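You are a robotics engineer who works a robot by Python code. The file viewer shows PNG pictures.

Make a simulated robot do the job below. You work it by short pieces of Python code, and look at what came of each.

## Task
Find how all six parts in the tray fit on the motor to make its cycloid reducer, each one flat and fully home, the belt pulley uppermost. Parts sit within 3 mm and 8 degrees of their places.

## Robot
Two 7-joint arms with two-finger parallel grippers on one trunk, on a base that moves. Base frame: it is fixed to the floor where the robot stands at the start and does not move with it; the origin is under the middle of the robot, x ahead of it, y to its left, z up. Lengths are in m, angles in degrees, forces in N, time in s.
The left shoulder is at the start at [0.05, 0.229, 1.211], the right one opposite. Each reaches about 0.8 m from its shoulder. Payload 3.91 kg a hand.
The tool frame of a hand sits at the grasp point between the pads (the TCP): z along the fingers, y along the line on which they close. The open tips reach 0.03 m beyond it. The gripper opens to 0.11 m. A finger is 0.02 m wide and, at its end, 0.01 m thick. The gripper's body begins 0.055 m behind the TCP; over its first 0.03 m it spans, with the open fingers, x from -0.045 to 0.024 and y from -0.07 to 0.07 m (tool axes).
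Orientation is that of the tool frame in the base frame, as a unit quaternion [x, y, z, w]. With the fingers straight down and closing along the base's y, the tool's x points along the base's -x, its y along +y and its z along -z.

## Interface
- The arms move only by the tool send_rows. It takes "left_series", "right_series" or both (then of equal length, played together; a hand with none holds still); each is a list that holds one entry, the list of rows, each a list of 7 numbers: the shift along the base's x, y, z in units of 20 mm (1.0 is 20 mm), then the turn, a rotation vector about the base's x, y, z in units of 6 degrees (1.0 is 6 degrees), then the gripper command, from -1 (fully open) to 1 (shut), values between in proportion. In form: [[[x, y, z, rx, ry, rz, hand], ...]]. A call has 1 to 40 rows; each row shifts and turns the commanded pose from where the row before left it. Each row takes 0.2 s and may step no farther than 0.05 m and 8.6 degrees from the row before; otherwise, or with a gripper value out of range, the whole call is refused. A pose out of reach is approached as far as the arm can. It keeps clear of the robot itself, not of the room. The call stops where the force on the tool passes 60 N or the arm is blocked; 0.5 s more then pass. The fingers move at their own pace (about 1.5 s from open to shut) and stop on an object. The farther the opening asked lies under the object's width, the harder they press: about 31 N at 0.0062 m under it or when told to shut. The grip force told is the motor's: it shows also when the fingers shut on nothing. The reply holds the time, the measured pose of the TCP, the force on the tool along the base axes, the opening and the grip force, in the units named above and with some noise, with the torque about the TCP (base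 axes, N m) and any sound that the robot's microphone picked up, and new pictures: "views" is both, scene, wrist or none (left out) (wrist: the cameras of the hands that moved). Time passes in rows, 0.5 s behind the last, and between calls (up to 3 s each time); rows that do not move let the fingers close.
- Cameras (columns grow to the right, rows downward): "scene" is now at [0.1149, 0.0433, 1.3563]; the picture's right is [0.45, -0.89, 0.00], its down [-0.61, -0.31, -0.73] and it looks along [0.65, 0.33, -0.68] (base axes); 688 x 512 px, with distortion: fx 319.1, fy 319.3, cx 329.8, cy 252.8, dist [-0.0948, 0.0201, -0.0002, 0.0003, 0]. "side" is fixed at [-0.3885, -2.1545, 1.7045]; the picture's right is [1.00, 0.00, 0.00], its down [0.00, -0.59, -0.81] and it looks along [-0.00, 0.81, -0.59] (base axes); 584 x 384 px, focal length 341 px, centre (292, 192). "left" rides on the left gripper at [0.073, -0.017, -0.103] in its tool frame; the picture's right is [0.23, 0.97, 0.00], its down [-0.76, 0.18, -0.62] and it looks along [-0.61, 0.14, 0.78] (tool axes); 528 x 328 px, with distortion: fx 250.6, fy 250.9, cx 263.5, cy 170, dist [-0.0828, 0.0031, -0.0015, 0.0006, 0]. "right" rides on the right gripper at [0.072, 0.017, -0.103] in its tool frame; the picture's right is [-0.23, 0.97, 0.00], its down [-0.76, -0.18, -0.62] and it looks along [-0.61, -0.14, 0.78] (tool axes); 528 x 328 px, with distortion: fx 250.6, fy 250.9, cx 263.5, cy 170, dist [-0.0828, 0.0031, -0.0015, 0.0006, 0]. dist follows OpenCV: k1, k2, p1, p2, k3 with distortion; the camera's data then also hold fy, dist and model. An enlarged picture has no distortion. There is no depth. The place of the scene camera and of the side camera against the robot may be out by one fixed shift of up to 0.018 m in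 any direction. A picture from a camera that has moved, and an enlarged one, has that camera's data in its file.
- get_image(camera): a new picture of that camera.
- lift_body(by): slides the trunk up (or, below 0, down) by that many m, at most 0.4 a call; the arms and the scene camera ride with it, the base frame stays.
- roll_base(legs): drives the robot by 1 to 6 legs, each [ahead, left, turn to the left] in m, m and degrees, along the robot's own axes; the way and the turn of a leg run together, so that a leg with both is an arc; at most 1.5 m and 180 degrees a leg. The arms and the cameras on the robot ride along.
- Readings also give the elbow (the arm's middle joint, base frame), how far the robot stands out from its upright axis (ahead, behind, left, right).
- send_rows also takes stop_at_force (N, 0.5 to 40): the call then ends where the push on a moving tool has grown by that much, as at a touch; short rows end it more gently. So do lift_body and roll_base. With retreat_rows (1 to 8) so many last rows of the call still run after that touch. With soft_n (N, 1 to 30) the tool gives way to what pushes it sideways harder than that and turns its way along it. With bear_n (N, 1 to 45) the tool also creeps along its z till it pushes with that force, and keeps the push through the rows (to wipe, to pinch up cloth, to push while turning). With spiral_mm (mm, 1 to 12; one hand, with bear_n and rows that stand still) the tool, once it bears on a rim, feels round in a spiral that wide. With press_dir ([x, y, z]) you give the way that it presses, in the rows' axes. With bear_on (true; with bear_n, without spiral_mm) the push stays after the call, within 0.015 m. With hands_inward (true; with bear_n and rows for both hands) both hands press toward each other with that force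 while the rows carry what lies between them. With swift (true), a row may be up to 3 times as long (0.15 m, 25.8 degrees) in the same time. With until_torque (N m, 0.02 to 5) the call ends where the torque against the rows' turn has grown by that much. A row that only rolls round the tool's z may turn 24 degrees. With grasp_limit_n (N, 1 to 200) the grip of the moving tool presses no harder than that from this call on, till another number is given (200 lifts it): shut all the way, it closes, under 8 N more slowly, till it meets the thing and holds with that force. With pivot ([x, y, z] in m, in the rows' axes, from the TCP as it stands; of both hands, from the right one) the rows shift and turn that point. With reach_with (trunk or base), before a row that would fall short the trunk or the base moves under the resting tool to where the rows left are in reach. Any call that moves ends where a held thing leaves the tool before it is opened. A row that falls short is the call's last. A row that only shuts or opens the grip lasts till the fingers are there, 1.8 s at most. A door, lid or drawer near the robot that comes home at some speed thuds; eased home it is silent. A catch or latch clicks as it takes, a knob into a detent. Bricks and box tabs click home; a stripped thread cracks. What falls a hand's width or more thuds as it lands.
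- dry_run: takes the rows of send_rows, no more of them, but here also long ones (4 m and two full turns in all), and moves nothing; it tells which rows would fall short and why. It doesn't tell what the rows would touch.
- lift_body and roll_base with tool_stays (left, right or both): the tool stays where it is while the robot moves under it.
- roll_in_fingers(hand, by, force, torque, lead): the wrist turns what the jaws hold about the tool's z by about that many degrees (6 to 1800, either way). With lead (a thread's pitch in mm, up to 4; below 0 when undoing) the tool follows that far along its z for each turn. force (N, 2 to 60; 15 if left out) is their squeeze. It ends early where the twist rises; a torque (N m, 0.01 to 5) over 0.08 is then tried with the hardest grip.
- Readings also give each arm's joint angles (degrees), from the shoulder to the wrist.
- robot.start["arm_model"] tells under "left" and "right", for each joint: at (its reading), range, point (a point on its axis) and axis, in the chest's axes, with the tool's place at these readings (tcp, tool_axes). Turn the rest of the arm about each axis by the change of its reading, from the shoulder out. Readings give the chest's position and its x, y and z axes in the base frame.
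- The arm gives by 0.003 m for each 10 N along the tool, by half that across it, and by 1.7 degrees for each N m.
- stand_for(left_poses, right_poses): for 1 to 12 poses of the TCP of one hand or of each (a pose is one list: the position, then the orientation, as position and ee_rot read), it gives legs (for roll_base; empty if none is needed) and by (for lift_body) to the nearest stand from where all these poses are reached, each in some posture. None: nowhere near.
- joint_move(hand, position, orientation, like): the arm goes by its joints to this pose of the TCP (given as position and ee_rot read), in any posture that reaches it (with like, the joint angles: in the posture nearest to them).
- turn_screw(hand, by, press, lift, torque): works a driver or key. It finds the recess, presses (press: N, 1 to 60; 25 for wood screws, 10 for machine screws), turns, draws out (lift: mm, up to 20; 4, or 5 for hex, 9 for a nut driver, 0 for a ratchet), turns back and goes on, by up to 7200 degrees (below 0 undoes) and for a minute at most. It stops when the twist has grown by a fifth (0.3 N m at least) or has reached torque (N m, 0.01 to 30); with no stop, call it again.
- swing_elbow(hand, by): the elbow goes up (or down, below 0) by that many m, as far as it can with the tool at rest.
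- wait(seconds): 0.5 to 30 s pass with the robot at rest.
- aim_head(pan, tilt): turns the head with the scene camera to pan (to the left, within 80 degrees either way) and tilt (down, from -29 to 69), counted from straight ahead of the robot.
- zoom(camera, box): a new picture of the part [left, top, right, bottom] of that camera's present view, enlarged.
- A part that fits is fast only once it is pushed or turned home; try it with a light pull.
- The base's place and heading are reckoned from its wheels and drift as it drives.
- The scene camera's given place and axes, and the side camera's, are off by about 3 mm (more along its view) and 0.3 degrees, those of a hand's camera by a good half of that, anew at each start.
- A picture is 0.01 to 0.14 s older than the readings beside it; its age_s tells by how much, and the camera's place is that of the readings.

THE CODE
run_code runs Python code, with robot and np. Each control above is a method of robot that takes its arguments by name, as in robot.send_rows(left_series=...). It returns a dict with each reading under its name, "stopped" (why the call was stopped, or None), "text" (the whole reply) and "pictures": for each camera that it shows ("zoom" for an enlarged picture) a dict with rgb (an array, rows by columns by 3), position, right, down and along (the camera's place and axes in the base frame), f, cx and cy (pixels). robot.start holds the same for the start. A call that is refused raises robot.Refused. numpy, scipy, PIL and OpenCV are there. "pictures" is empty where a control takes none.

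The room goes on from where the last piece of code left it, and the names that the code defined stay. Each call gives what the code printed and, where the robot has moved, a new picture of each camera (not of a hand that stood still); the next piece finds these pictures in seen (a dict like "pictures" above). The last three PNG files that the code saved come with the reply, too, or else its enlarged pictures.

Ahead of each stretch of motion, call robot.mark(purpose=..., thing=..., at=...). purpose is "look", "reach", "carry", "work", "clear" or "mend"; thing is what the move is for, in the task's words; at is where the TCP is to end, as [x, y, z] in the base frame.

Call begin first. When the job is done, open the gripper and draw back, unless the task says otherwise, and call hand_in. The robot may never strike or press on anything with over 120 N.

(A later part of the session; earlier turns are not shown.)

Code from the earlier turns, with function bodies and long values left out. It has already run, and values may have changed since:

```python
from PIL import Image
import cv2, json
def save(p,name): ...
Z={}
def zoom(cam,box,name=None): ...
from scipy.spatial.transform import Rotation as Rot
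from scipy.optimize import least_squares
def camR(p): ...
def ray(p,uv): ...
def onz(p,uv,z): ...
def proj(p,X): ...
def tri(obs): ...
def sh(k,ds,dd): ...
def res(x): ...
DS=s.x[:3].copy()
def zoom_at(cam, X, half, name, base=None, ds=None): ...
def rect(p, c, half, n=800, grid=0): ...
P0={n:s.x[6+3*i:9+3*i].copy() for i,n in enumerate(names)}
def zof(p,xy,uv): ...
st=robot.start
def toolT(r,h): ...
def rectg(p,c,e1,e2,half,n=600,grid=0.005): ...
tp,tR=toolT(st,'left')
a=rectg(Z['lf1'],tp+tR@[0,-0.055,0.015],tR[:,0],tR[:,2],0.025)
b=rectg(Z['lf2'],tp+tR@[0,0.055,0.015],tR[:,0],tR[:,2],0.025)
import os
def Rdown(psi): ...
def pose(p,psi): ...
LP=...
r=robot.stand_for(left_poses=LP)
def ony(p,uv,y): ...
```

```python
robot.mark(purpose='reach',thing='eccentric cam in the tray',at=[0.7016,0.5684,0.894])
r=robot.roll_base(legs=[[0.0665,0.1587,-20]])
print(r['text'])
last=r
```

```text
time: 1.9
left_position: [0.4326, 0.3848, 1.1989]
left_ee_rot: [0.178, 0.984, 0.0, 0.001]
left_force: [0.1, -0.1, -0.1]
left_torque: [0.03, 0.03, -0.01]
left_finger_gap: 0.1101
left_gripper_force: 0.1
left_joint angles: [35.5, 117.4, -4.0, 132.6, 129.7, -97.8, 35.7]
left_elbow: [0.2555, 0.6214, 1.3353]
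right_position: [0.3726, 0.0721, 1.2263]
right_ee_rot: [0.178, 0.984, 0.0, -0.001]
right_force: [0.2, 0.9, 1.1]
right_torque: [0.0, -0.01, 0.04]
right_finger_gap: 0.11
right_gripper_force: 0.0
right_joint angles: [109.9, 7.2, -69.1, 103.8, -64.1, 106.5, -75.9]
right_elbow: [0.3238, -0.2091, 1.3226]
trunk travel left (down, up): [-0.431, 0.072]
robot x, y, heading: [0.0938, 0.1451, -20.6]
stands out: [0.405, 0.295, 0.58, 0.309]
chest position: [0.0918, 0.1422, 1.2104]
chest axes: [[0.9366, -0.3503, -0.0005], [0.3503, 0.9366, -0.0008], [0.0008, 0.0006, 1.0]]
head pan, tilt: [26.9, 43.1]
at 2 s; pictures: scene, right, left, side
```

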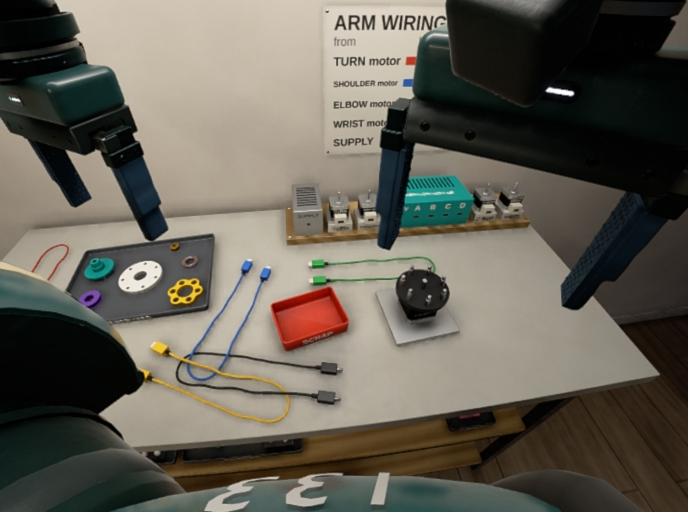

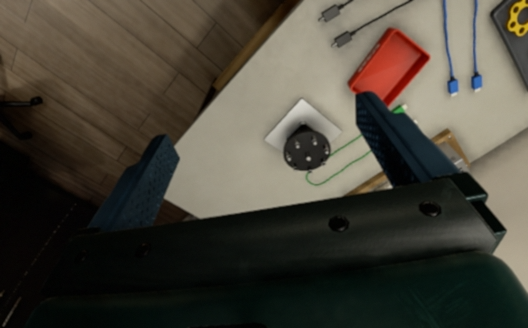

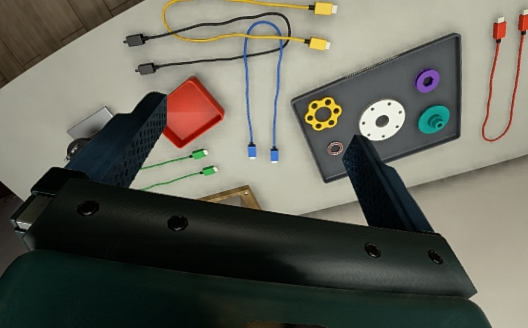

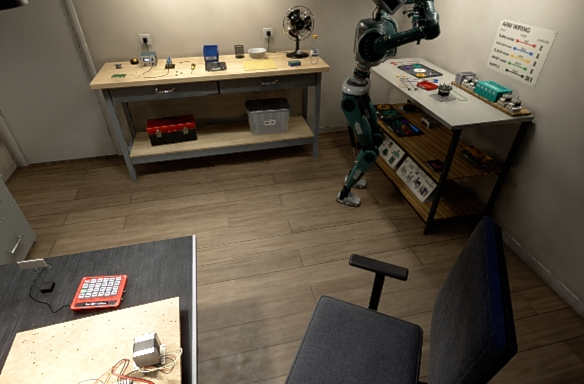

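```python
g=robot.get_image(camera='left'); print(g.keys()); print(g['text'])
for i in range(3):
    g=robot.get_image(camera='left'); print({a:b for a,b in g['pictures']['left'].items() if a in('position','right','along','age_s')})
DS1=Rot.from_euler('z',-20.4,degrees=True).apply(DS)
for n,h in [('cam',14),('bearing',16),('disc',26),('cover',32),('hub',24),('pulley',18)]:
    X=P0[n].copy(); 
    if n=='hub': X[2]-=0.015
    zoom_at('scene',X,h,'B_'+n,ds=DS1)
    if n!='cam': zoom_at('left',X,h*1.35,'BL_'+n)
zoom_at('scene',P0['shaft']-[0,0,0.012],36,'B_motor',ds=DS1)
zoom_at('right',P0['shaft']-[0,0,0.012],42,'BR_motor')
Image.fromarray(np.vstack([np.hstack([Z['BL_disc']['rgb'],Z['BL_cover']['rgb']]),np.hstack([Z['BL_hub']['rgb'],Z['BL_pulley']['rgb']]),np.hstack([Z['BL_bearing']['rgb'],Z['BR_motor']['rgb']])])).save('r1.png')
Image.fromarray(np.vstack([np.hstack([Z['B_disc']['rgb'],Z['B_cover']['rgb']]),np.hstack([Z['B_hub']['rgb'],Z['B_cam']['rgb']])])).save('r2.png')
save(Z['B_motor'],'m.png')
```

```text
dict_keys(['stopped', 'text', 'taken', 'pictures'])
taken
{'position': array([0.3585, 0.3947, 1.3036]), 'right': array([0.1272, 0.9919, 0.0002]), 'along': array([ 0.6192, -0.0793, -0.7812]), 'age_s': 0.132}
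{'position': array([0.3585, 0.3947, 1.3036]), 'right': array([0.1272, 0.9919, 0.0002]), 'along': array([ 0.6192, -0.0793, -0.7812]), 'age_s': 0.132}
{'position': array([0.3585, 0.3947, 1.3036]), 'right': array([0.1272, 0.9919, 0.0002]), 'along': array([ 0.6192, -0.0793, -0.7812]), 'age_s': 0.132}
at 2 s; pictures: r1.png, r2.png, m.png
```

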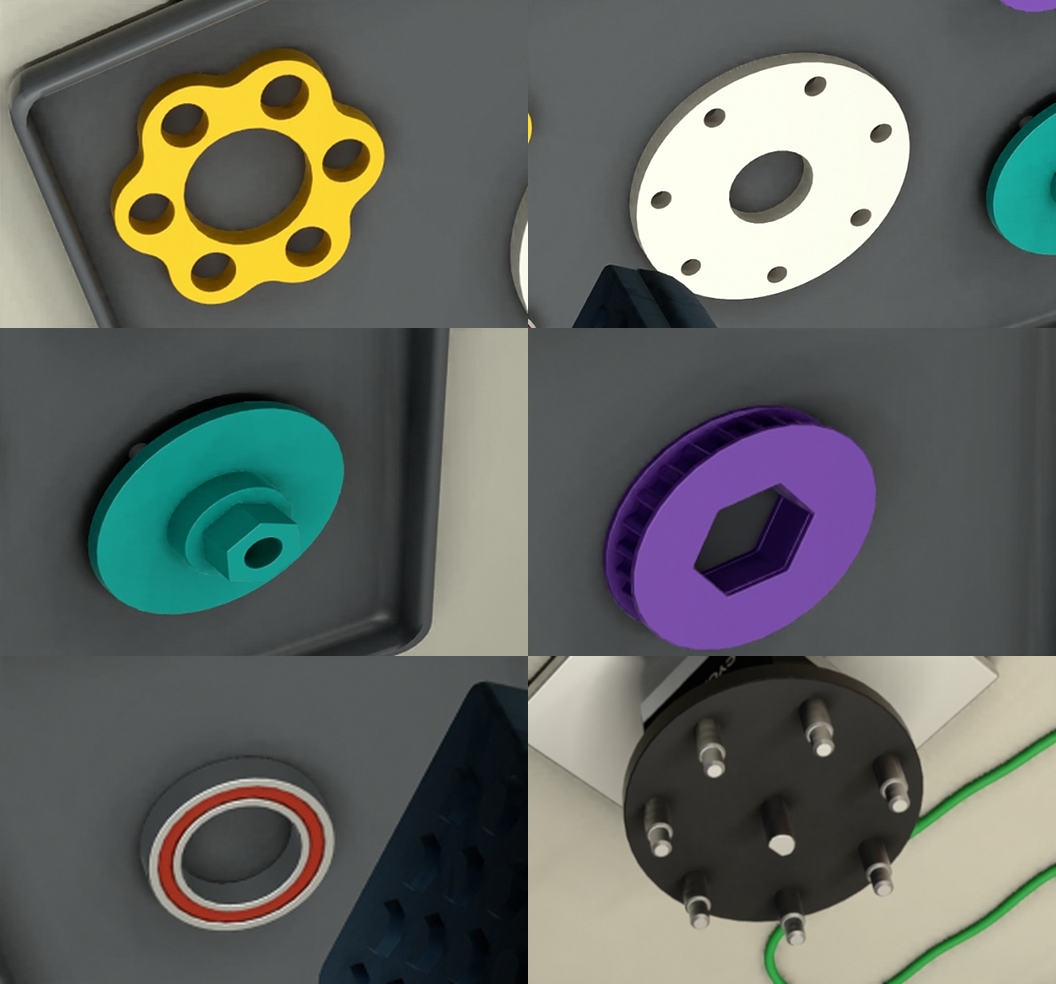

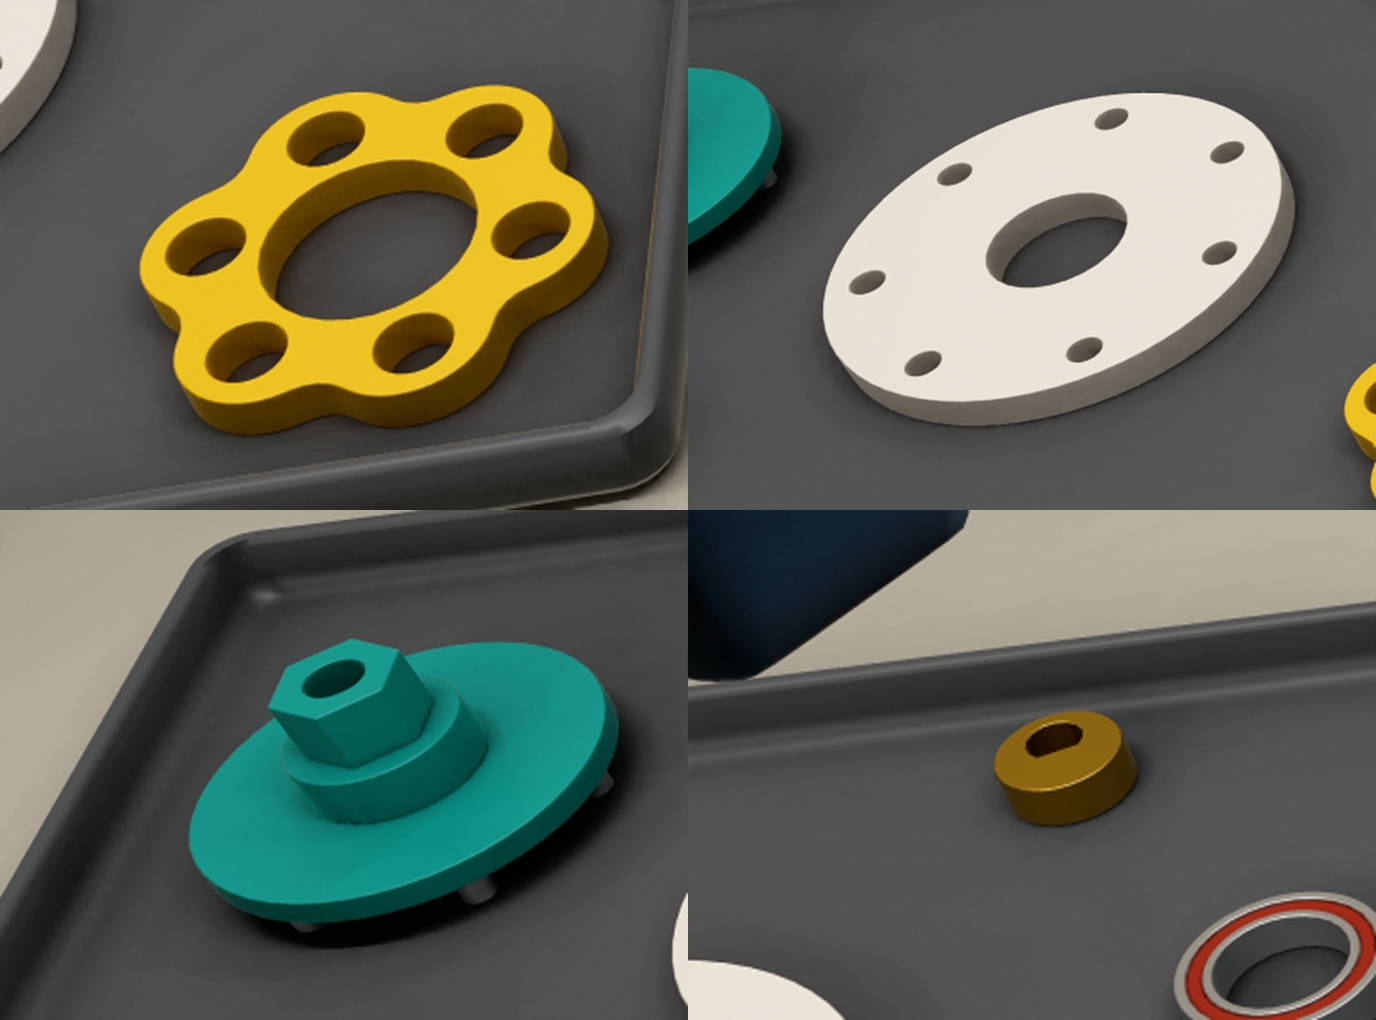

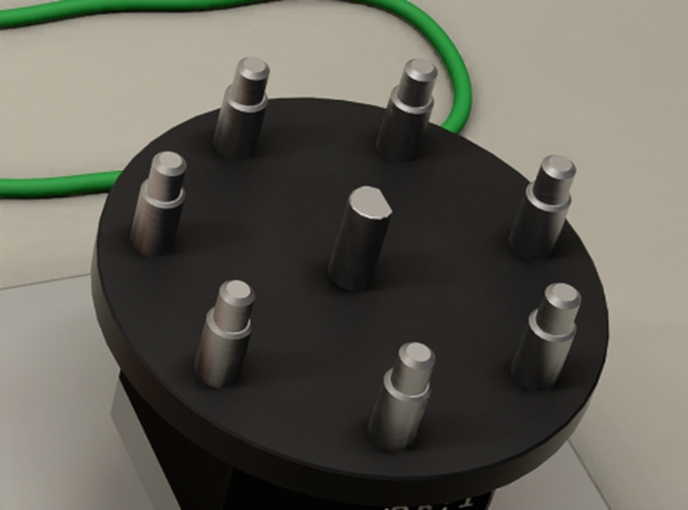

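```python
from scipy.ndimage import map_coordinates, gaussian_filter
def circ(c,r,z,n=60,a0=0,a1=360):
    a=np.radians(np.linspace(a0,a1,n,endpoint=(a1-a0)<360))
    return np.stack([c[0]+r*np.cos(a),c[1]+r*np.sin(a),np.full(n,z),-np.sin(a),np.cos(a),0*a],1)
def seg(a,b,n=10,m=0.12):
    a=np.array(a,float);b=np.array(b,float);t=np.linspace(m,1-m,n)[:,None]; d=(b-a)/np.linalg.norm(b-a)
    return np.hstack([a+(b-a)*t,np.tile(d,(n,1))])
def U(a): a=np.radians(a); return np.array([np.cos(a),np.sin(a)])
def hexa(c,af,z,ang,n=10):
    R=af/np.sqrt(3); V=[np.r_[np.array(c[:2])+R*U(ang+60*k),z] for k in range(7)]
    return np.vstack([seg(V[k],V[k+1],n) for k in range(6)])
def find_edges(p,M,w,thr=4):
    if '_g' not in p: p['_g']=gaussian_filter(p['rgb'].astype(float),(1.0,1.0,0))
    uv=proj(p,M[:,:3]/1000); t=proj(p,(M[:,:3]+0.05*M[:,3:])/1000)-uv; t/=np.linalg.norm(t,axis=1)[:,None]; nn=np.stack([t[:,1],-t[:,0]],1)
    ss=np.arange(-w-1,w+1.01,0.5); pts=uv[:,None,:]+ss[None,:,None]*nn[:,None,:]
    pr=np.stack([sum(map_coordinates(p['_g'][...,c],[pts[...,1]+k*t[:,None,1],pts[...,0]+k*t[:,None,0]],order=1,mode='nearest') for k in(-1,0,1))/3 for c in range(3)],-1)
    g=np.linalg.norm(pr[:,2:]-pr[:,:-2],axis=2); s2=ss[1:-1]
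    i=np.argmax(g*np.exp(-0.5*(s2/w)**2*0.7),1); ok=(i>0)&(i<len(s2)-1); i=np.clip(i,1,len(s2)-2); j=np.arange(len(i))
    for _ in range(3):
        i=np.clip(i+(g[j,i+1]>g[j,i]).astype(int)-(g[j,i-1]>g[j,i]).astype(int),1,len(s2)-2)
    a,b,c=g[j,i-1],g[j,i],g[j,i+1]; off=s2[i]+0.5*np.clip(0.5*(a-c)/np.minimum(a-2*b+c,-1e-6),-1,1)
    H,W=p['rgb'].shape[:2]
    ok&=(b>thr)&(b>=a)&(b>=c)&(uv[:,0]>3)&(uv[:,0]<W-4)&(uv[:,1]>3)&(uv[:,1]<H-4)
    return uv+off[:,None]*nn,nn,ok
def efit(p,model,par,free,ws=(14,8,4,3),thr=4,mask=None,show=None,verbose=True):
    par=dict(par); ps=p if isinstance(p,list) else [p]
    for w in ws:
        E=[]
        for q in ps:
            M=model(par); e,nn,ok=find_edges(q,M,w,thr)
            if mask is not None: ok&=mask(q,M,e)
            E.append((e,nn,ok))
        def f(x):
            d=dict(par); d.update(zip(free,x)); M=model(d)
            return np.concatenate([((proj(q,M[:,:3]/1000)-e)*nn).sum(1)[ok] for q,(e,nn,ok) in zip(ps,E)])
        x0=np.array([par[k] for k in free],float)
        sol=least_squares(lambda dx:f(x0+dx),0*x0,loss='cauchy',f_scale=max(w/5,0.5),diff_step=None)
        par.update(zip(free,x0+sol.x))
    if verbose: print({k:round(float(v),2) for k,v in par.items()},'n',len(sol.fun),'med',round(float(np.median(np.abs(sol.fun))),2))
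    if show is not None:
        for q in ps: show.append(overlay(q,model(par)))
    return par
def overlay(p,M,col=(255,0,0),im=None):
    im=p['rgb'].copy() if im is None else im
    for u,v in proj(p,M[:,:3]/1000):
        if abs(u)<3000 and abs(v)<3000: cv2.circle(im,(int(round(u*16)),int(round(v*16))),12,col,-1,cv2.LINE_AA,4)
    return im
def sheet(ims,name,cols=2):
    H=max(i.shape[0] for i in ims);W=max(i.shape[1] for i in ims); rows=-(-len(ims)//cols)
    o=np.zeros((rows*H,min(cols,len(ims))*W,3),np.uint8)
    for k,i in enumerate(ims): o[k//cols*H:k//cols*H+i.shape[0],k%cols*W:k%cols*W+i.shape[1]]=i
    Image.fromarray(o).save(name)
def C(d): return np.array([d['x'],d['y']])
def m_disc(d): return np.vstack([circ(C(d),d['rb'],d['z'],60)]+[circ(C(d)+d['R']*U(d['a']+60*k),d['rh'],d['z'],24) for k in range(6)])
def m_cover(d): return np.vstack([circ(C(d),d['rb'],d['z'],60),circ(C(d),d['ro'],d['z'],90)]+[circ(C(d)+d['R']*U(d['a']+360/7*k),d['rh'],d['z'],20) for k in range(7)])
def m_pulley(d): return np.vstack([circ(C(d),d['ro'],d['z'],80),hexa(C(d),d['af'],d['z'],d['a'])])
def dshape(c,r,fl,z,a):
    h=np.degrees(np.arccos(min(fl/r,0.99)))
    return np.vstack([circ(c,r,z,36,a+h+6,a+360-h-6),seg(np.r_[c+r*U(a-h),z],np.r_[c+r*U(a+h),z],16)])
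def m_cam(d): return np.vstack([circ(C(d),d['ro'],d['z'],60),dshape(C(d)-d['e']*U(d['a']),d['rh'],d['fl'],d['z'],d['a'])])
def m_bear(d): return np.vstack([circ(C(d),d['r1'],d['z'],60),circ(C(d),d['r2'],d['z'],60)])
def init(p,uv,z,**k):
    X=onz(p,uv,z/1000)*1000; return dict(x=X[0],y=X[1],z=z,**k)
S=[]
F={}
for k,uv in [('BL_disc',(248,186)),('B_disc',(368,239))]:
    F[k]=efit(Z[k],m_disc,init(Z[k],uv,871,a=41,R=25,rb=16.3,rh=6),['x','y','a','R','rb','rh'],show=S)
for k,uv in [('BL_cover',(243,186)),('B_cover',(369,240))]:
    F[k]=efit(Z[k],m_cover,init(Z[k],uv,871,a=13,R=36,rb=13.5,rh=3.4,ro=44),['x','y','a','R','rb','rh','ro'],show=S)
for k,uv in [('BL_pulley',(226,212))]:
    F[k]=efit(Z[k],m_pulley,init(Z[k],uv,875,a=-9,af=17.8,ro=20.5),['x','y','a','af','ro'],show=S)
for k,uv in [('B_cam',(371,239))]:
    F[k]=efit(Z[k],m_cam,init(Z[k],uv,871,a=213,e=3,rh=4.4,fl=3.4,ro=10),['x','y','a','e','rh','fl','ro'],ws=(8,4,3),show=S)
sheet(S,'r1.png')
```

```text
{'x': 582.85, 'y': 479.75, 'z': 871.0, 'a': 40.05, 'R': 25.09, 'rb': 16.33, 'rh': 5.93} n 204 med 0.1
{'x': 580.55, 'y': 481.19, 'z': 871.0, 'a': 40.17, 'R': 25.07, 'rb': 16.32, 'rh': 5.93} n 204 med 0.17
{'x': 610.57, 'y': 595.49, 'z': 871.0, 'a': 12.91, 'R': 36.13, 'rb': 13.56, 'rh': 3.34, 'ro': 44.04} n 287 med 0.06
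{'x': 607.78, 'y': 596.86, 'z': 871.0, 'a': 13.02, 'R': 36.1, 'rb': 13.56, 'rh': 3.35, 'ro': 44.01} n 290 med 0.17
{'x': 536.7, 'y': 666.33, 'z': 875.0, 'a': -9.17, 'af': 17.89, 'ro': 20.4} n 140 med 0.11
{'x': 704.78, 'y': 565.47, 'z': 871.0, 'a': 217.24, 'e': 2.96, 'rh': 4.39, 'fl': 2.97, 'ro': 9.86} n 112 med 0.19
at 2 s; pictures: r1.png
```

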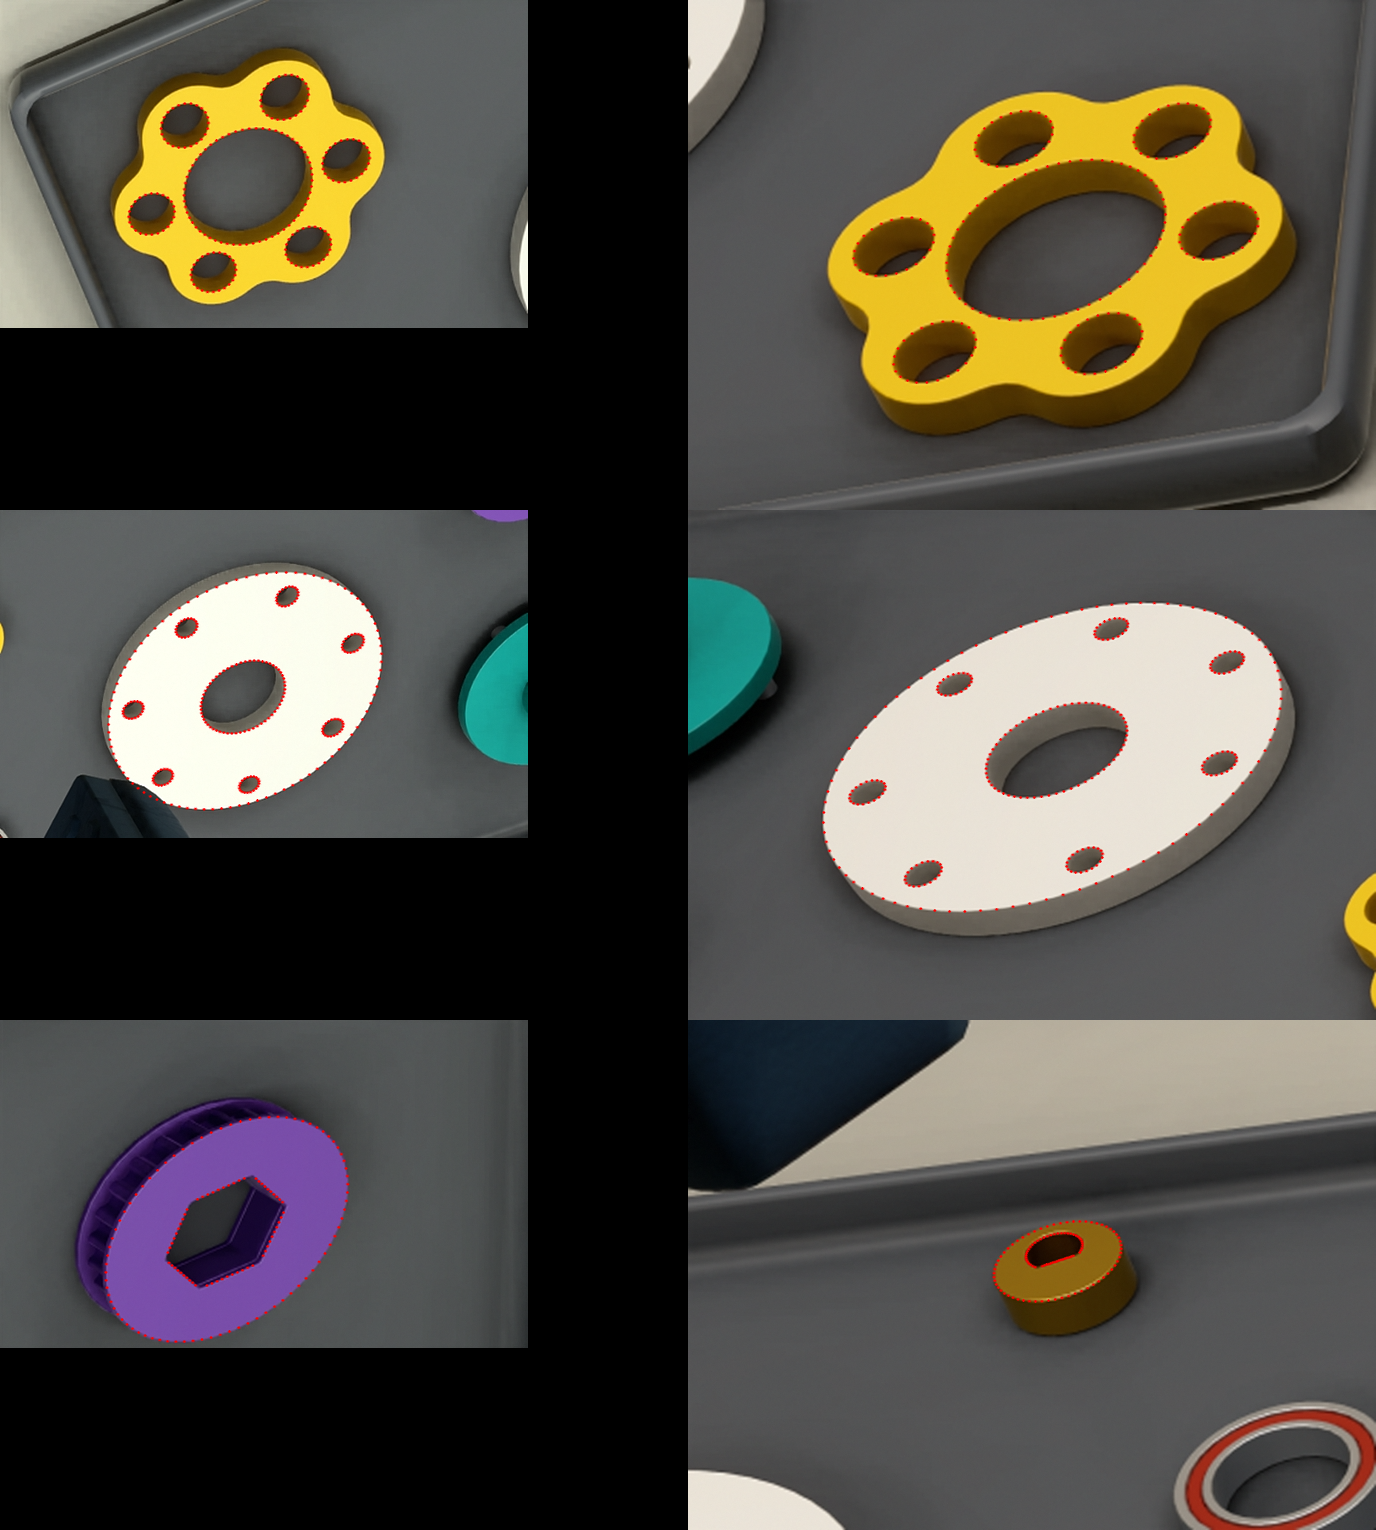

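```python
def azim(p,c): return np.degrees(np.arctan2(p['position'][1]*1000-c[1],p['position'][0]*1000-c[0]))
def cylsides(p,c,r,z0,z1,n=6):
    az=azim(p,c); D=np.linalg.norm(np.array(p['position'][:2])*1000-c); h=np.degrees(np.arccos(min(r/D,0.99)))
    return np.vstack([seg(np.r_[c+r*U(az+sg*h),z0],np.r_[c+r*U(az+sg*h),z1],n) for sg in(-1,1)])
def pins(d): return [C(d)+d['R']*U(d['a']+360/7*k) for k in range(7)]
def m_pintops(d): return np.vstack([circ(c,d['rt'],d['z'],16) for c in pins(d)])
S=[]
p=Z['B_motor']
tops=[(253,67),(421,68),(559,165),(563,293),(417,352),(237,290),(169,162)]
T=np.array([onz(p,t,0.955) for t in tops])*1000; c=T.mean(0)
mo=efit(p,m_pintops,dict(x=c[0],y=c[1],z=955,R=36,a=-71.7,rt=2),['x','y','R','a','rt'],ws=(3,2,2))
def mk_motor(p):
    def m(d):
        az=azim(p,C(mo)); L=[]
        for c in pins(d):
            L+=[cylsides(p,c,d['r1'],d['z']-2,d['z']-6),cylsides(p,c,d['r2'],d['z']-10,d['z']-15),circ(c,d['r2'],d['z']-d['hp'],10,az-60,az+60),circ(c,d['r1'],d['z']-d['hs'],8,az-60,az+60)]
        L+=[circ(C(d),d['rp'],d['z']-d['hp'],90),dshape(C(d),d['rs'],d['fl'],d['z']-d['ht'],d['as'])]
        return np.vstack(L)
    return m
mo2=efit(p,mk_motor(p),dict(mo,r1=3,r2=4,hp=22,hs=8,rp=46,rs=3.9,fl=2.6,ht=2,**{'as':-72}),['r1','r2','hp','hs','rp','rs','fl','ht','as'],ws=(8,4,3,2),show=S)
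p=Z['B_hub']
def m_hubtop(d): return np.vstack([circ(C(d),d['rh'],d['z'],30),hexa(C(d),d['af'],d['z'],d['a'])])
V=np.array([onz(p,t,0.897) for t in [(269,197),(288,157),(352,129),(400,141),(384,180),(319,209)]])*1000; c=V.mean(0); print(np.degrees(np.arctan2(*(V-c)[:,[1,0]].T)))
hb=efit(p,m_hubtop,dict(x=c[0],y=c[1],z=897,rh=4.4,af=17,a=np.degrees(np.arctan2(*(V-c)[3,[1,0]]))),['x','y','a','rh','af'],ws=(5,3,2))
def mk_hub(p):
    def m(d):
        az=azim(p,C(hb))
        return np.vstack([circ(C(d),d['rf'],d['z']-d['hf'],60,az-140,az+140),circ(C(d),d['rf'],d['z']-d['hg'],30,az-70,az+70),circ(C(d),d['rb'],d['z']-d['hb'],30,az-100,az+100),circ(C(d),d['rb'],d['z']-d['hf'],30,az-70,az+70),m_hubtop(d)])
    return m
hb2=efit(p,mk_hub(p),dict(hb,rf=31,hf=22,hg=27,rb=13,hb=12),['rf','hf','hg','rb','hb'],ws=(12,8,4,3),show=S)
for uv in [(484,384),(603,277),(308,413)]:
    for z in (862,863,864,865):
        X=onz(p,uv,z/1000)*1000; print(uv,z,np.linalg.norm(X[:2]-C(hb)),np.degrees(np.arctan2(X[1]-hb['y'],X[0]-hb['x'])))
for k,key,sg,h in [('B_disc','rb',180,8),('B_cover','rb',180,8),('B_cam','ro',0,8)]:
    p=Z[k]; az=azim(p,C(F[k]))+sg
    efit(p,lambda d:circ(C(d),d[key],d['z']-d['h'],30,az-40,az+40),dict(F[k],h=h),['h'],ws=(10,5,3),show=S if k=='B_cam' else None)
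p=Z['B_bearing']
F['B_bearing']=efit(p,m_bear,init(p,(372,238),870,r1=12,r2=14.2),['x','y','r1','r2'],ws=(10,5,3),show=S)
sheet(S,'r1.png')
```

```text
{'x': 586.51, 'y': 31.46, 'z': 955.0, 'R': 36.12, 'a': -71.42, 'rt': 2.03} n 104 med 0.26
{'x': 586.51, 'y': 31.46, 'z': 955.0, 'R': 36.12, 'a': -71.42, 'rt': 2.03, 'r1': 3.03, 'r2': 4.04, 'hp': 22.72, 'hs': 8.04, 'rp': 46.14, 'rs': 3.89, 'fl': 2.74, 'ht': 2.3, 'as': -71.31} n 341 med 0.28
[ 139.107    80.2289   21.6526  -40.7625  -99.26   -158.055 ]
{'x': 613.03, 'y': 698.82, 'z': 897.0, 'rh': 4.43, 'af': 16.81, 'a': -39.31} n 90 med 0.15
{'x': 613.03, 'y': 698.82, 'z': 897.0, 'rh': 4.43, 'af': 16.81, 'a': -39.31, 'rf': 30.36, 'hf': 21.1, 'hg': 25.62, 'rb': 12.92, 'hb': 11.67} n 240 med 0.16
(484, 384) 862 21.973370473555345 -129.18121381433215
(484, 384) 863 23.313075246257323 -128.99519207572595
(484, 384) 864 24.65299905226901 -128.82938980989928
(484, 384) 865 25.993108018639926 -128.68068271256686
(603, 277) 862 24.18512768259442 -62.00386306473413
(603, 277) 863 24.773823102607373 -64.88863618984143
(603, 277) 864 25.422321614513454 -67.63290973181566
(603, 277) 865 26.12617033705503 -70.23503330613268
(308, 413) 862 24.393185409906074 161.58049967033907
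(308, 413) 863 24.798515053429867 164.63516847723764
(308, 413) 864 25.27195629853463 167.58352304679116
(308, 413) 865 25.80976120272381 170.41626269083127
{'x': 580.55, 'y': 481.19, 'z': 871.0, 'a': 40.17, 'R': 25.07, 'rb': 16.32, 'rh': 5.93, 'h': 7.57} n 30 med 0.14
{'x': 607.78, 'y': 596.86, 'z': 871.0, 'a': 13.02, 'R': 36.1, 'rb': 13.56, 'rh': 3.35, 'ro': 44.01, 'h': 7.57} n 30 med 0.07
{'x': 704.78, 'y': 565.47, 'z': 871.0, 'a': 217.24, 'e': 2.96, 'rh': 4.39, 'fl': 2.97, 'ro': 9.86, 'h': 8.13} n 30 med 0.26
{'x': 662.53, 'y': 508.13, 'z': 870.0, 'r1': 11.71, 'r2': 14.27} n 120 med 0.16
at 2 s; pictures: r1.png
```

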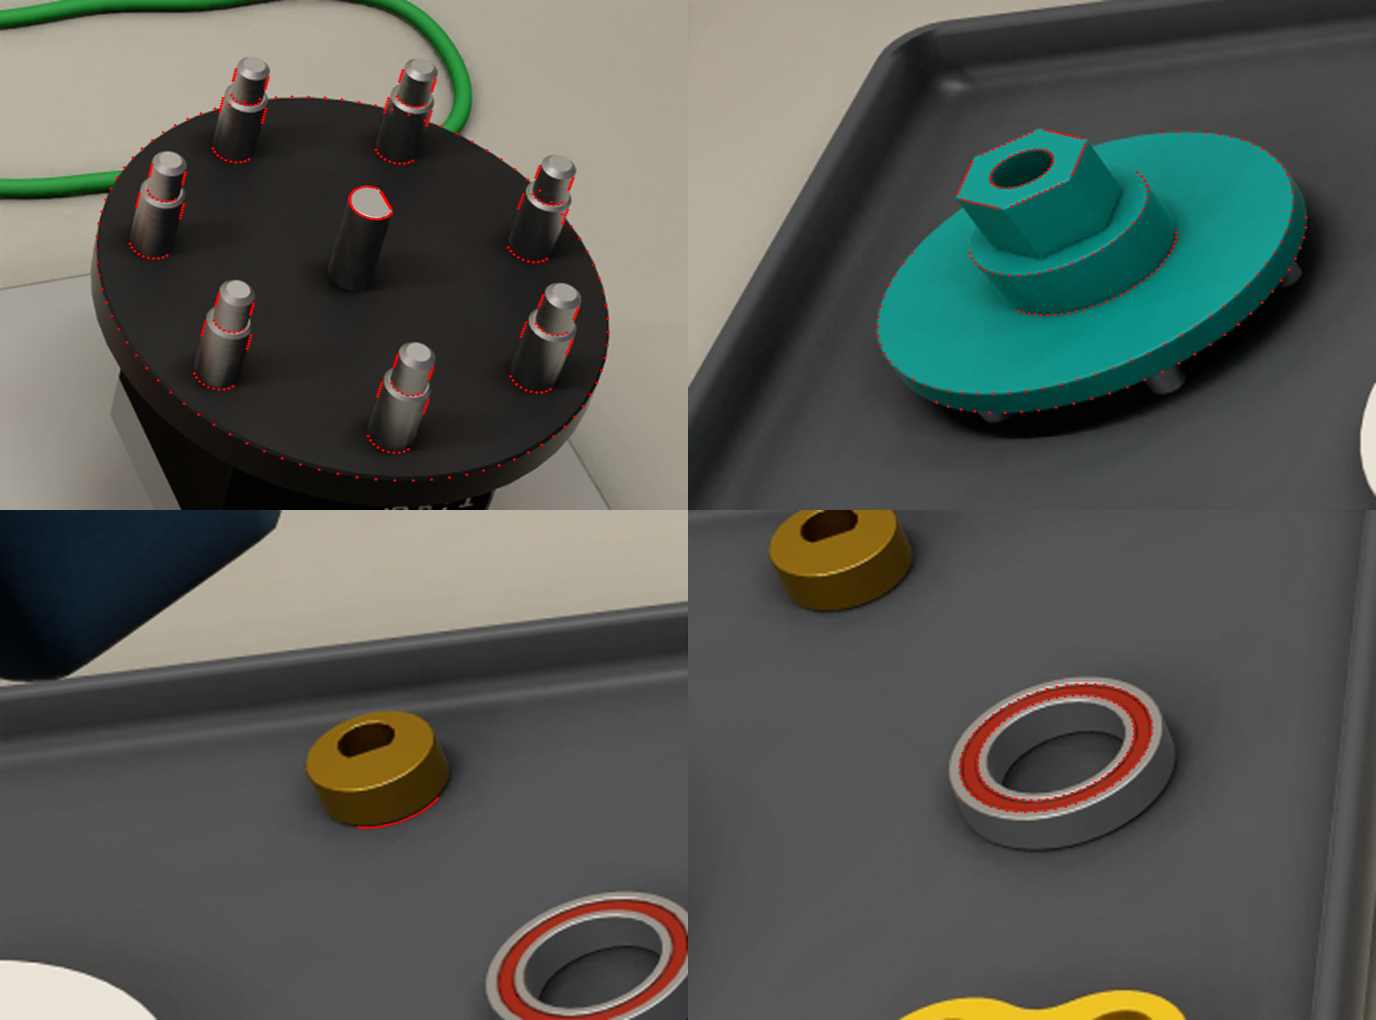

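```python
from scipy.spatial.transform import Slerp
def gv(gap): return float(np.clip(1-2*gap/0.11,-1,1))
def cur(h): return np.array(last[h+'_position'],float),Rot.from_quat(last[h+'_ee_rot'])
GR={'left':-1.0,'right':-1.0}
def bez(P,t):
    P=[np.array(p,float) for p in P]
    while len(P)>1: P=[(1-t)*a+t*b for a,b in zip(P[:-1],P[1:])]
    return P[0]
def path(p0,R0,ctrl,R1,g0,g1,n=None,rwin=(0,1),gwin=(0,1),vmax=0.042,wmax=7.5):
    # smooth Bezier path, eased at both ends
    ts=np.linspace(0,1,400); pts=np.array([bez([p0]+list(ctrl),t) for t in ts]); L=np.r_[0,np.cumsum(np.linalg.norm(np.diff(pts,axis=0),axis=1))]+ts*1e-9
    rv=(R1*R0.inv()).as_rotvec()
    def build(n):
        k=(np.arange(n)+0.5)/n; v=np.minimum(1,np.minimum(k,1-k)/min(0.5,3.0/n)); u=np.r_[0,np.cumsum(v)]/v.sum()
        Pp=np.stack([np.interp(u*L[-1],L,pts[:,i]) for i in range(3)],1)
        a=np.clip((u-rwin[0])/(rwin[1]-rwin[0]),0,1); b=np.clip((u-gwin[0])/(gwin[1]-gwin[0]),0,1)
        return np.hstack([np.diff(Pp,axis=0)/0.02,np.diff(a)[:,None]*np.degrees(rv)/6,(g0+(g1-g0)*b[1:])[:,None]])
    if n is None:
        for n in range(1,41):
            rows=build(n)
            if np.linalg.norm(rows[:,:3],axis=1).max()*0.02<=vmax and np.linalg.norm(rows[:,3:6],axis=1).max()*6<=wmax: break
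    return build(n).tolist()
def brief(r,h='left'):
    R=Rot.from_quat(r[h+'_ee_rot']); e=(R*Rot.from_quat([0,1,0,0]).inv()); zt=R.apply([0,0,1]); yt=R.apply([0,1,0])
    print('t',r['time'],'stop',r['stopped'],'pos',r[h+'_position'],'yaw %.2f'%(np.degrees(np.arctan2(-yt[0],yt[1]))),'tilt',np.degrees(zt[:2]).round(2),'F',r[h+'_force'],'T',r[h+'_torque'],'gap',r[h+'_finger_gap'],'grip',r[h+'_gripper_force'])
    known=set(robot.start.keys())
    for k in r:
        if k not in known: print('  ',k,':',r[k])
MOT=np.array([0.587,0.031,0.945])
Rr=Rot.from_euler('z',65,degrees=True)*Rot.from_euler('y',-48,degrees=True)*Rot.from_quat([0,1,0,0])
camp=MOT+np.r_[0.35*U(-115),0.16]
Pr=camp-Rr.apply([0.072,0.017,-0.103]); print(Pr,Rr.apply([0,0,1]),'tips',Pr+Rr.apply([0,0,0.03])-MOT)
p0,R0=cur('left'); q0,Q0=cur('right')
PRE=np.array([0.705,0.564,0.955])
rr=path(q0,Q0,[Pr+[-0.05,-0.03,0.1],Pr],Rr,-1,-1); n=len(rr)
rl=path(p0,R0,[PRE+[0,0,0.14],PRE],Rdown(-53),-1,gv(0.04),n=n)
print(n,np.abs(np.array(rl)).max(0))
print(robot.dry_run(left_series=[rl],right_series=[rr])['text'])
# whole left tour
def longrows(seq):
    p,R=cur('left'); out=[]
    for X,psi in seq:
        X=np.array(X); R1=Rdown(psi); out.append(list((X-p)/0.02)+list(np.degrees((R1*R.inv()).as_rotvec())/6)+[0]); p,R=X,R1
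    return out
up=np.array([0,0,0.14]); M_=np.array([0.587,0.031,0.964])
seq=[]
for X,a,b in [([0.705,0.564,0.894],-53,18.6),([0.663,0.508,0.894],-30,-71.4)]:
    X=np.array(X); seq+=[(X+up,a),(X,a),(X+up,a),(M_+up/2,b),(M_,b),(M_+up/2,b)]
lr=longrows(seq)
r0=[list((Pr-q0)/0.02)+list(np.degrees((Rr*Q0.inv()).as_rotvec())/6)+[-1]]+[[0]*6+[-1]]*(len(lr)-1)
print(robot.dry_run(left_series=[lr],right_series=[r0])['text'])
```

```text
[ 0.5072 -0.1804  1.0896] [ 0.3141  0.6735 -0.6691] tips [-0.0704 -0.1912  0.1245]
16 [1.2989 0.8545 1.435  0.0007 0.0013 0.4166 0.9837]
right hand would fall short: row 11, 12, 13, 14, 15, 16 (row 11: joint 7 at its end (1 is at the shoulder); short by 0.018 m and 5.0 degrees; another posture of the arm reaches the last pose; with reach_with the robot looks for a place from which the rows are in reach)
right hand would fall short: row 1, 2, 3, 4, 5, 6, 7, 8, 9, 10, 11, 12 (row 1: joint 7 at its end (1 is at the shoulder); short by 0.094 m and 29.0 degrees; another posture of the arm reaches the last pose; with reach_with the robot looks for a place from which the rows are in reach)
at 2 s; pictures: scene, side
```

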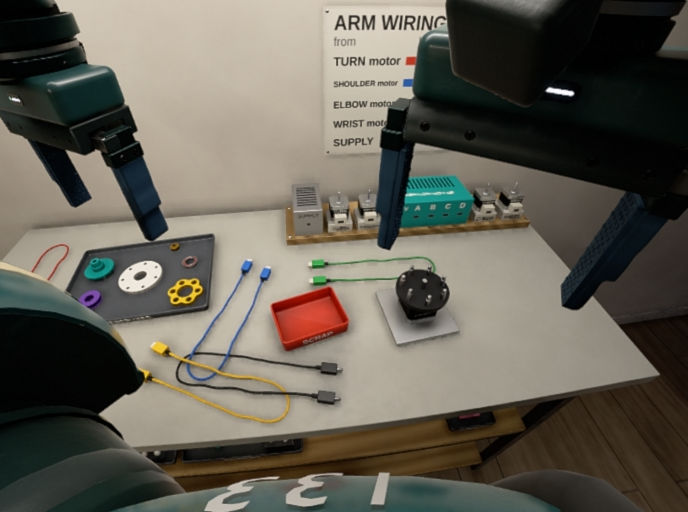

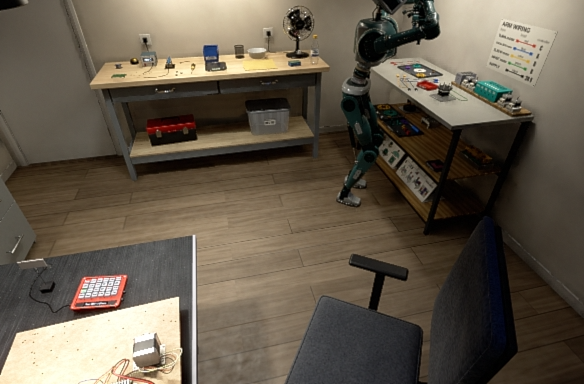

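```python
vt=np.array([-0.61,-0.14,0.78])*np.cos(np.radians(17))-np.array([-0.76,-0.18,-0.62])*np.sin(np.radians(17)); vt/=np.linalg.norm(vt)
def park(az,D,H,roll=0):
    camp=MOT+np.r_[D*U(az),H]; d=(MOT-camp)/np.linalg.norm(MOT-camp); v0=Q0.apply(vt)
    ax=np.cross(v0,d); an=np.arctan2(np.linalg.norm(ax),v0@d); R=Rot.from_rotvec(d*np.radians(roll))*Rot.from_rotvec(ax/np.linalg.norm(ax)*an)*Q0
    return camp-R.apply([0.072,0.017,-0.103]),R,np.degrees(an)
for az,roll in [(-115,0),(-115,-20),(-110,0),(-125,0)]:
    Pr,Rr,an=park(az,0.35,0.17,roll)
    rr=path(q0,Q0,[Pr+[-0.05,-0.03,0.1],Pr],Rr,-1,-1)
    print(az,roll,Pr,an,Rr.apply([0,0,1]),'tips',Pr+Rr.apply([0,0.06,0.03])-MOT,Pr+Rr.apply([0,-0.06,0.03])-MOT,len(rr))
    print(robot.dry_run(right_series=[rr])['text'])
print(robot.dry_run(left_series=[lr]))
```

```text
-115 0 [ 0.5139 -0.1979  1.0632] 69.01421614915222 [ 0.0119  0.8988 -0.4381] tips [-0.0803 -0.1757  0.1585] [-0.0653 -0.2281  0.0516] 13
every row is in reach
-115 -20 [ 0.5134 -0.1927  1.0724] 69.01421614915222 [ 0.0204  0.8351 -0.5497] tips [-0.0989 -0.1685  0.1558] [-0.047  -0.2288  0.0661] 13
right hand would fall short: row 11, 12, 13 (row 11: joint 6, 7 at its end (1 is at the shoulder); short by 0.022 m and 4.0 degrees; another posture of the arm reaches the last pose; with reach_with the robot looks for a place from which the rows are in reach)
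-110 0 [ 0.5338 -0.2045  1.0608] 70.75019564612516 [-0.0632  0.9105 -0.4086] tips [-0.0599 -0.184   0.1582] [-0.0504 -0.2324  0.0488] 13
right hand would fall short: row 12, 13 (row 12: joint 6, 7 at its end (1 is at the shoulder); short by 0.009 m and 2.0 degrees; another posture of the arm reaches the last pose; with reach_with the robot looks for a place from which the rows are in reach)
-125 0 [ 0.4759 -0.1794  1.0678] 65.42343109954227 [ 0.1617  0.854  -0.4945] tips [-0.1179 -0.1536  0.158 ] [-0.0947 -0.2159  0.058 ] 12
every row is in reach
{'stopped': None, 'text': 'every row is in reach', 'every row is in reach': '', 'pictures': {}}
at 2 s; pictures: scene, side
```

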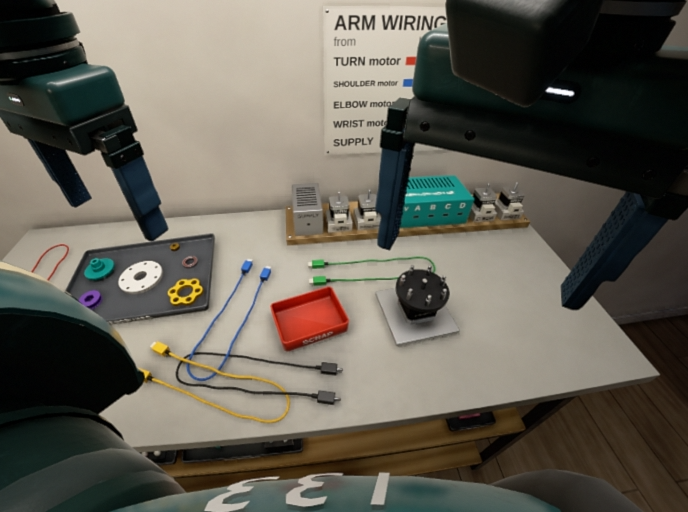

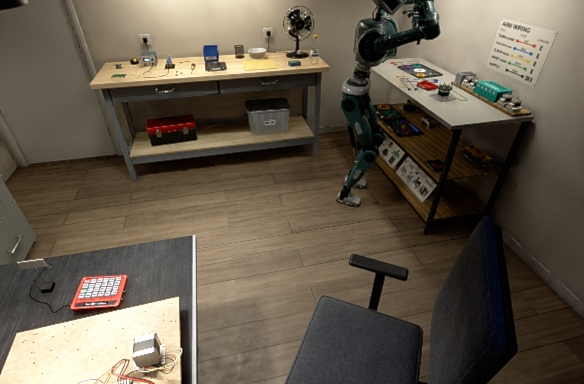

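```python
Pr,Rr,an=park(-118,0.35,0.17,5)
PRE=np.array([0.7045,0.564,0.930])
rl=path(p0,R0,[PRE+[0,0,0.16],PRE],Rdown(-53),-1,gv(0.04),gwin=(0,0.7)); n=max(len(rl),14)
rl=path(p0,R0,[PRE+[0,0,0.16],PRE],Rdown(-53),-1,gv(0.04),gwin=(0,0.7),n=n)
rr=path(q0,Q0,[Pr+[-0.05,-0.03,0.1],Pr],Rr,-1,-1,n=n)
# finger pictures at full opening, for camera calibration
zoom('left',[130,80,200,124],'F110a'); zoom('left',[320,125,390,169],'F110b'); L0=last
d=robot.dry_run(left_series=[rl],right_series=[rr])['text']; print(d)
if 'every row' in d:
    robot.mark(purpose='reach',thing='eccentric cam in the tray',at=[0.7045,0.564,0.895])
    last=robot.send_rows(left_series=[rl],right_series=[rr]); GR['left']=gv(0.04); print(last['text'])
    CMD=[PRE.copy(),Rdown(-53)]
```

```text
every row is in reach
time: 5.1
left_position: [0.7038, 0.564, 0.9321]
left_ee_rot: [0.445, 0.896, 0.001, -0.001]
left_force: [0.3, -0.2, 1.2]
left_torque: [-0.01, 0.01, -0.01]
left_finger_gap: 0.0414
left_gripper_force: 0.2
left_joint angles: [-61.4, 113.9, 23.2, 63.1, 121.5, -61.4, -50.2]
left_elbow: [0.434, 0.5589, 1.2578]
right_position: [0.5014, -0.1957, 1.0633]
right_ee_rot: [-0.013, 0.844, 0.534, 0.043]
right_force: [-0.4, -0.5, 0.1]
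right_torque: [-0.02, 0.02, -0.02]
right_finger_gap: 0.11
right_gripper_force: 0.1
right_joint angles: [56.1, 38.5, -41.3, 71.9, -58.4, 94.9, -172.5]
right_elbow: [0.2008, -0.3368, 1.0841]
left joints allow a turn about the tool's z of: [120.0, -240.0]
right joints allow a turn about the tool's z of: [360.0, 0.0]
trunk travel left (down, up): [-0.431, 0.072]
robot x, y, heading: [0.0937, 0.145, -20.6]
stands out: [0.603, 0.295, 0.669, 0.483]
chest position: [0.0926, 0.142, 1.2103]
chest axes: [[0.9367, -0.3502, -0.0001], [0.3502, 0.9367, 0.0], [0.0001, 0.0, 1.0]]
head pan, tilt: [26.9, 43.1]
at 5 s; pictures: scene, right, left, side, F110a.png, F110b.png
```

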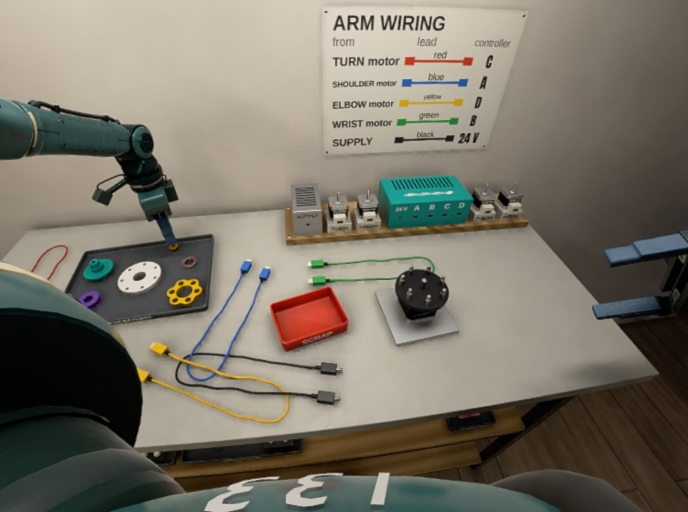

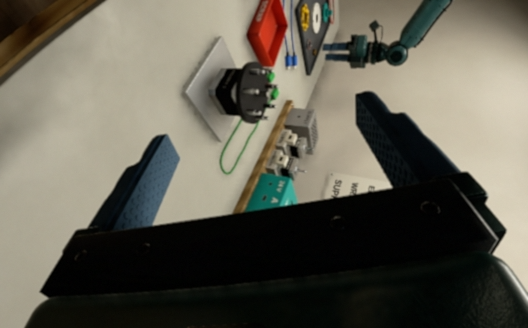

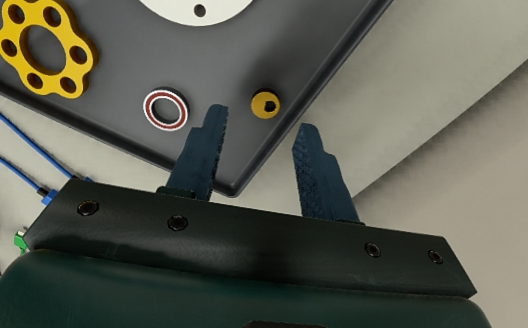

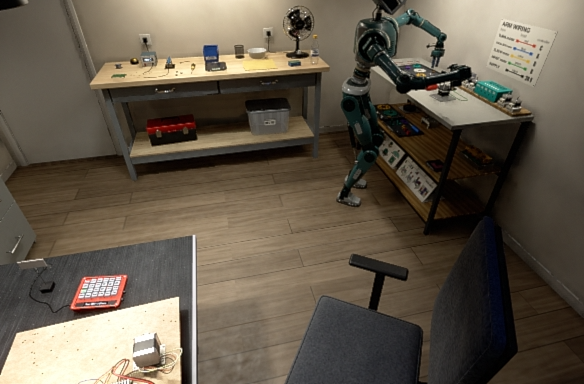

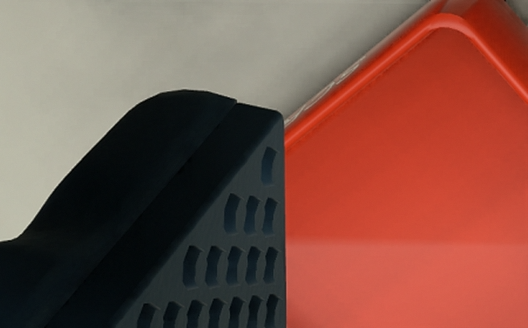

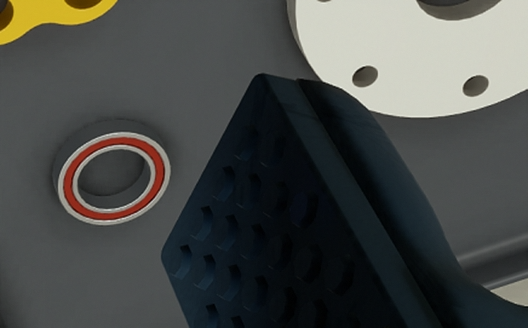

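```python
L1=last
zoom('left',[221,76,309,131],'C_cam');zoom('left',[122,82,210,137],'C_bear');zoom('left',[0,0,165,102],'C_disc');zoom('left',[130,0,265,84],'C_cover')
zoom('left',[175,95,263,150],'F41a');zoom('left',[265,115,353,170],'F41b')
sheet([Z[k]['rgb'] for k in ['C_cam','C_bear','C_disc','C_cover']],'r1.png')
def gam(im,g=0.5): return (255*(im/255.)**g).astype(np.uint8)
sheet([gam(Z[k]['rgb']) for k in ['F41a','F41b','F110a','F110b']],'r2.png')
zoom('right',[216,58,316,126],'C_motorR')
for k in ['C_cam','F110a']: print({a:b for a,b in Z[k].items() if a not in('rgb','_g')})
```

```text
{'position': array([0.647 , 0.6108, 1.0352]), 'right': array([0.6383, 0.7698, 0.0026]), 'down': array([ 0.6013, -0.5007,  0.6228]), 'along': array([ 0.4807, -0.3959, -0.7824]), 'f': 1467.3, 'cx': 255.4, 'cy': 556.8, 'age_s': 0.111}
{'position': array([0.3585, 0.3947, 1.3036]), 'right': array([0.1272, 0.9919, 0.0002]), 'down': array([ 0.7748, -0.0995,  0.6243]), 'along': array([ 0.6192, -0.0793, -0.7812]), 'f': 1760.1, 'cx': 975.3, 'cy': 653.1, 'age_s': 0.132}
at 5 s; pictures: r1.png, r2.png, C_motorR.png
```

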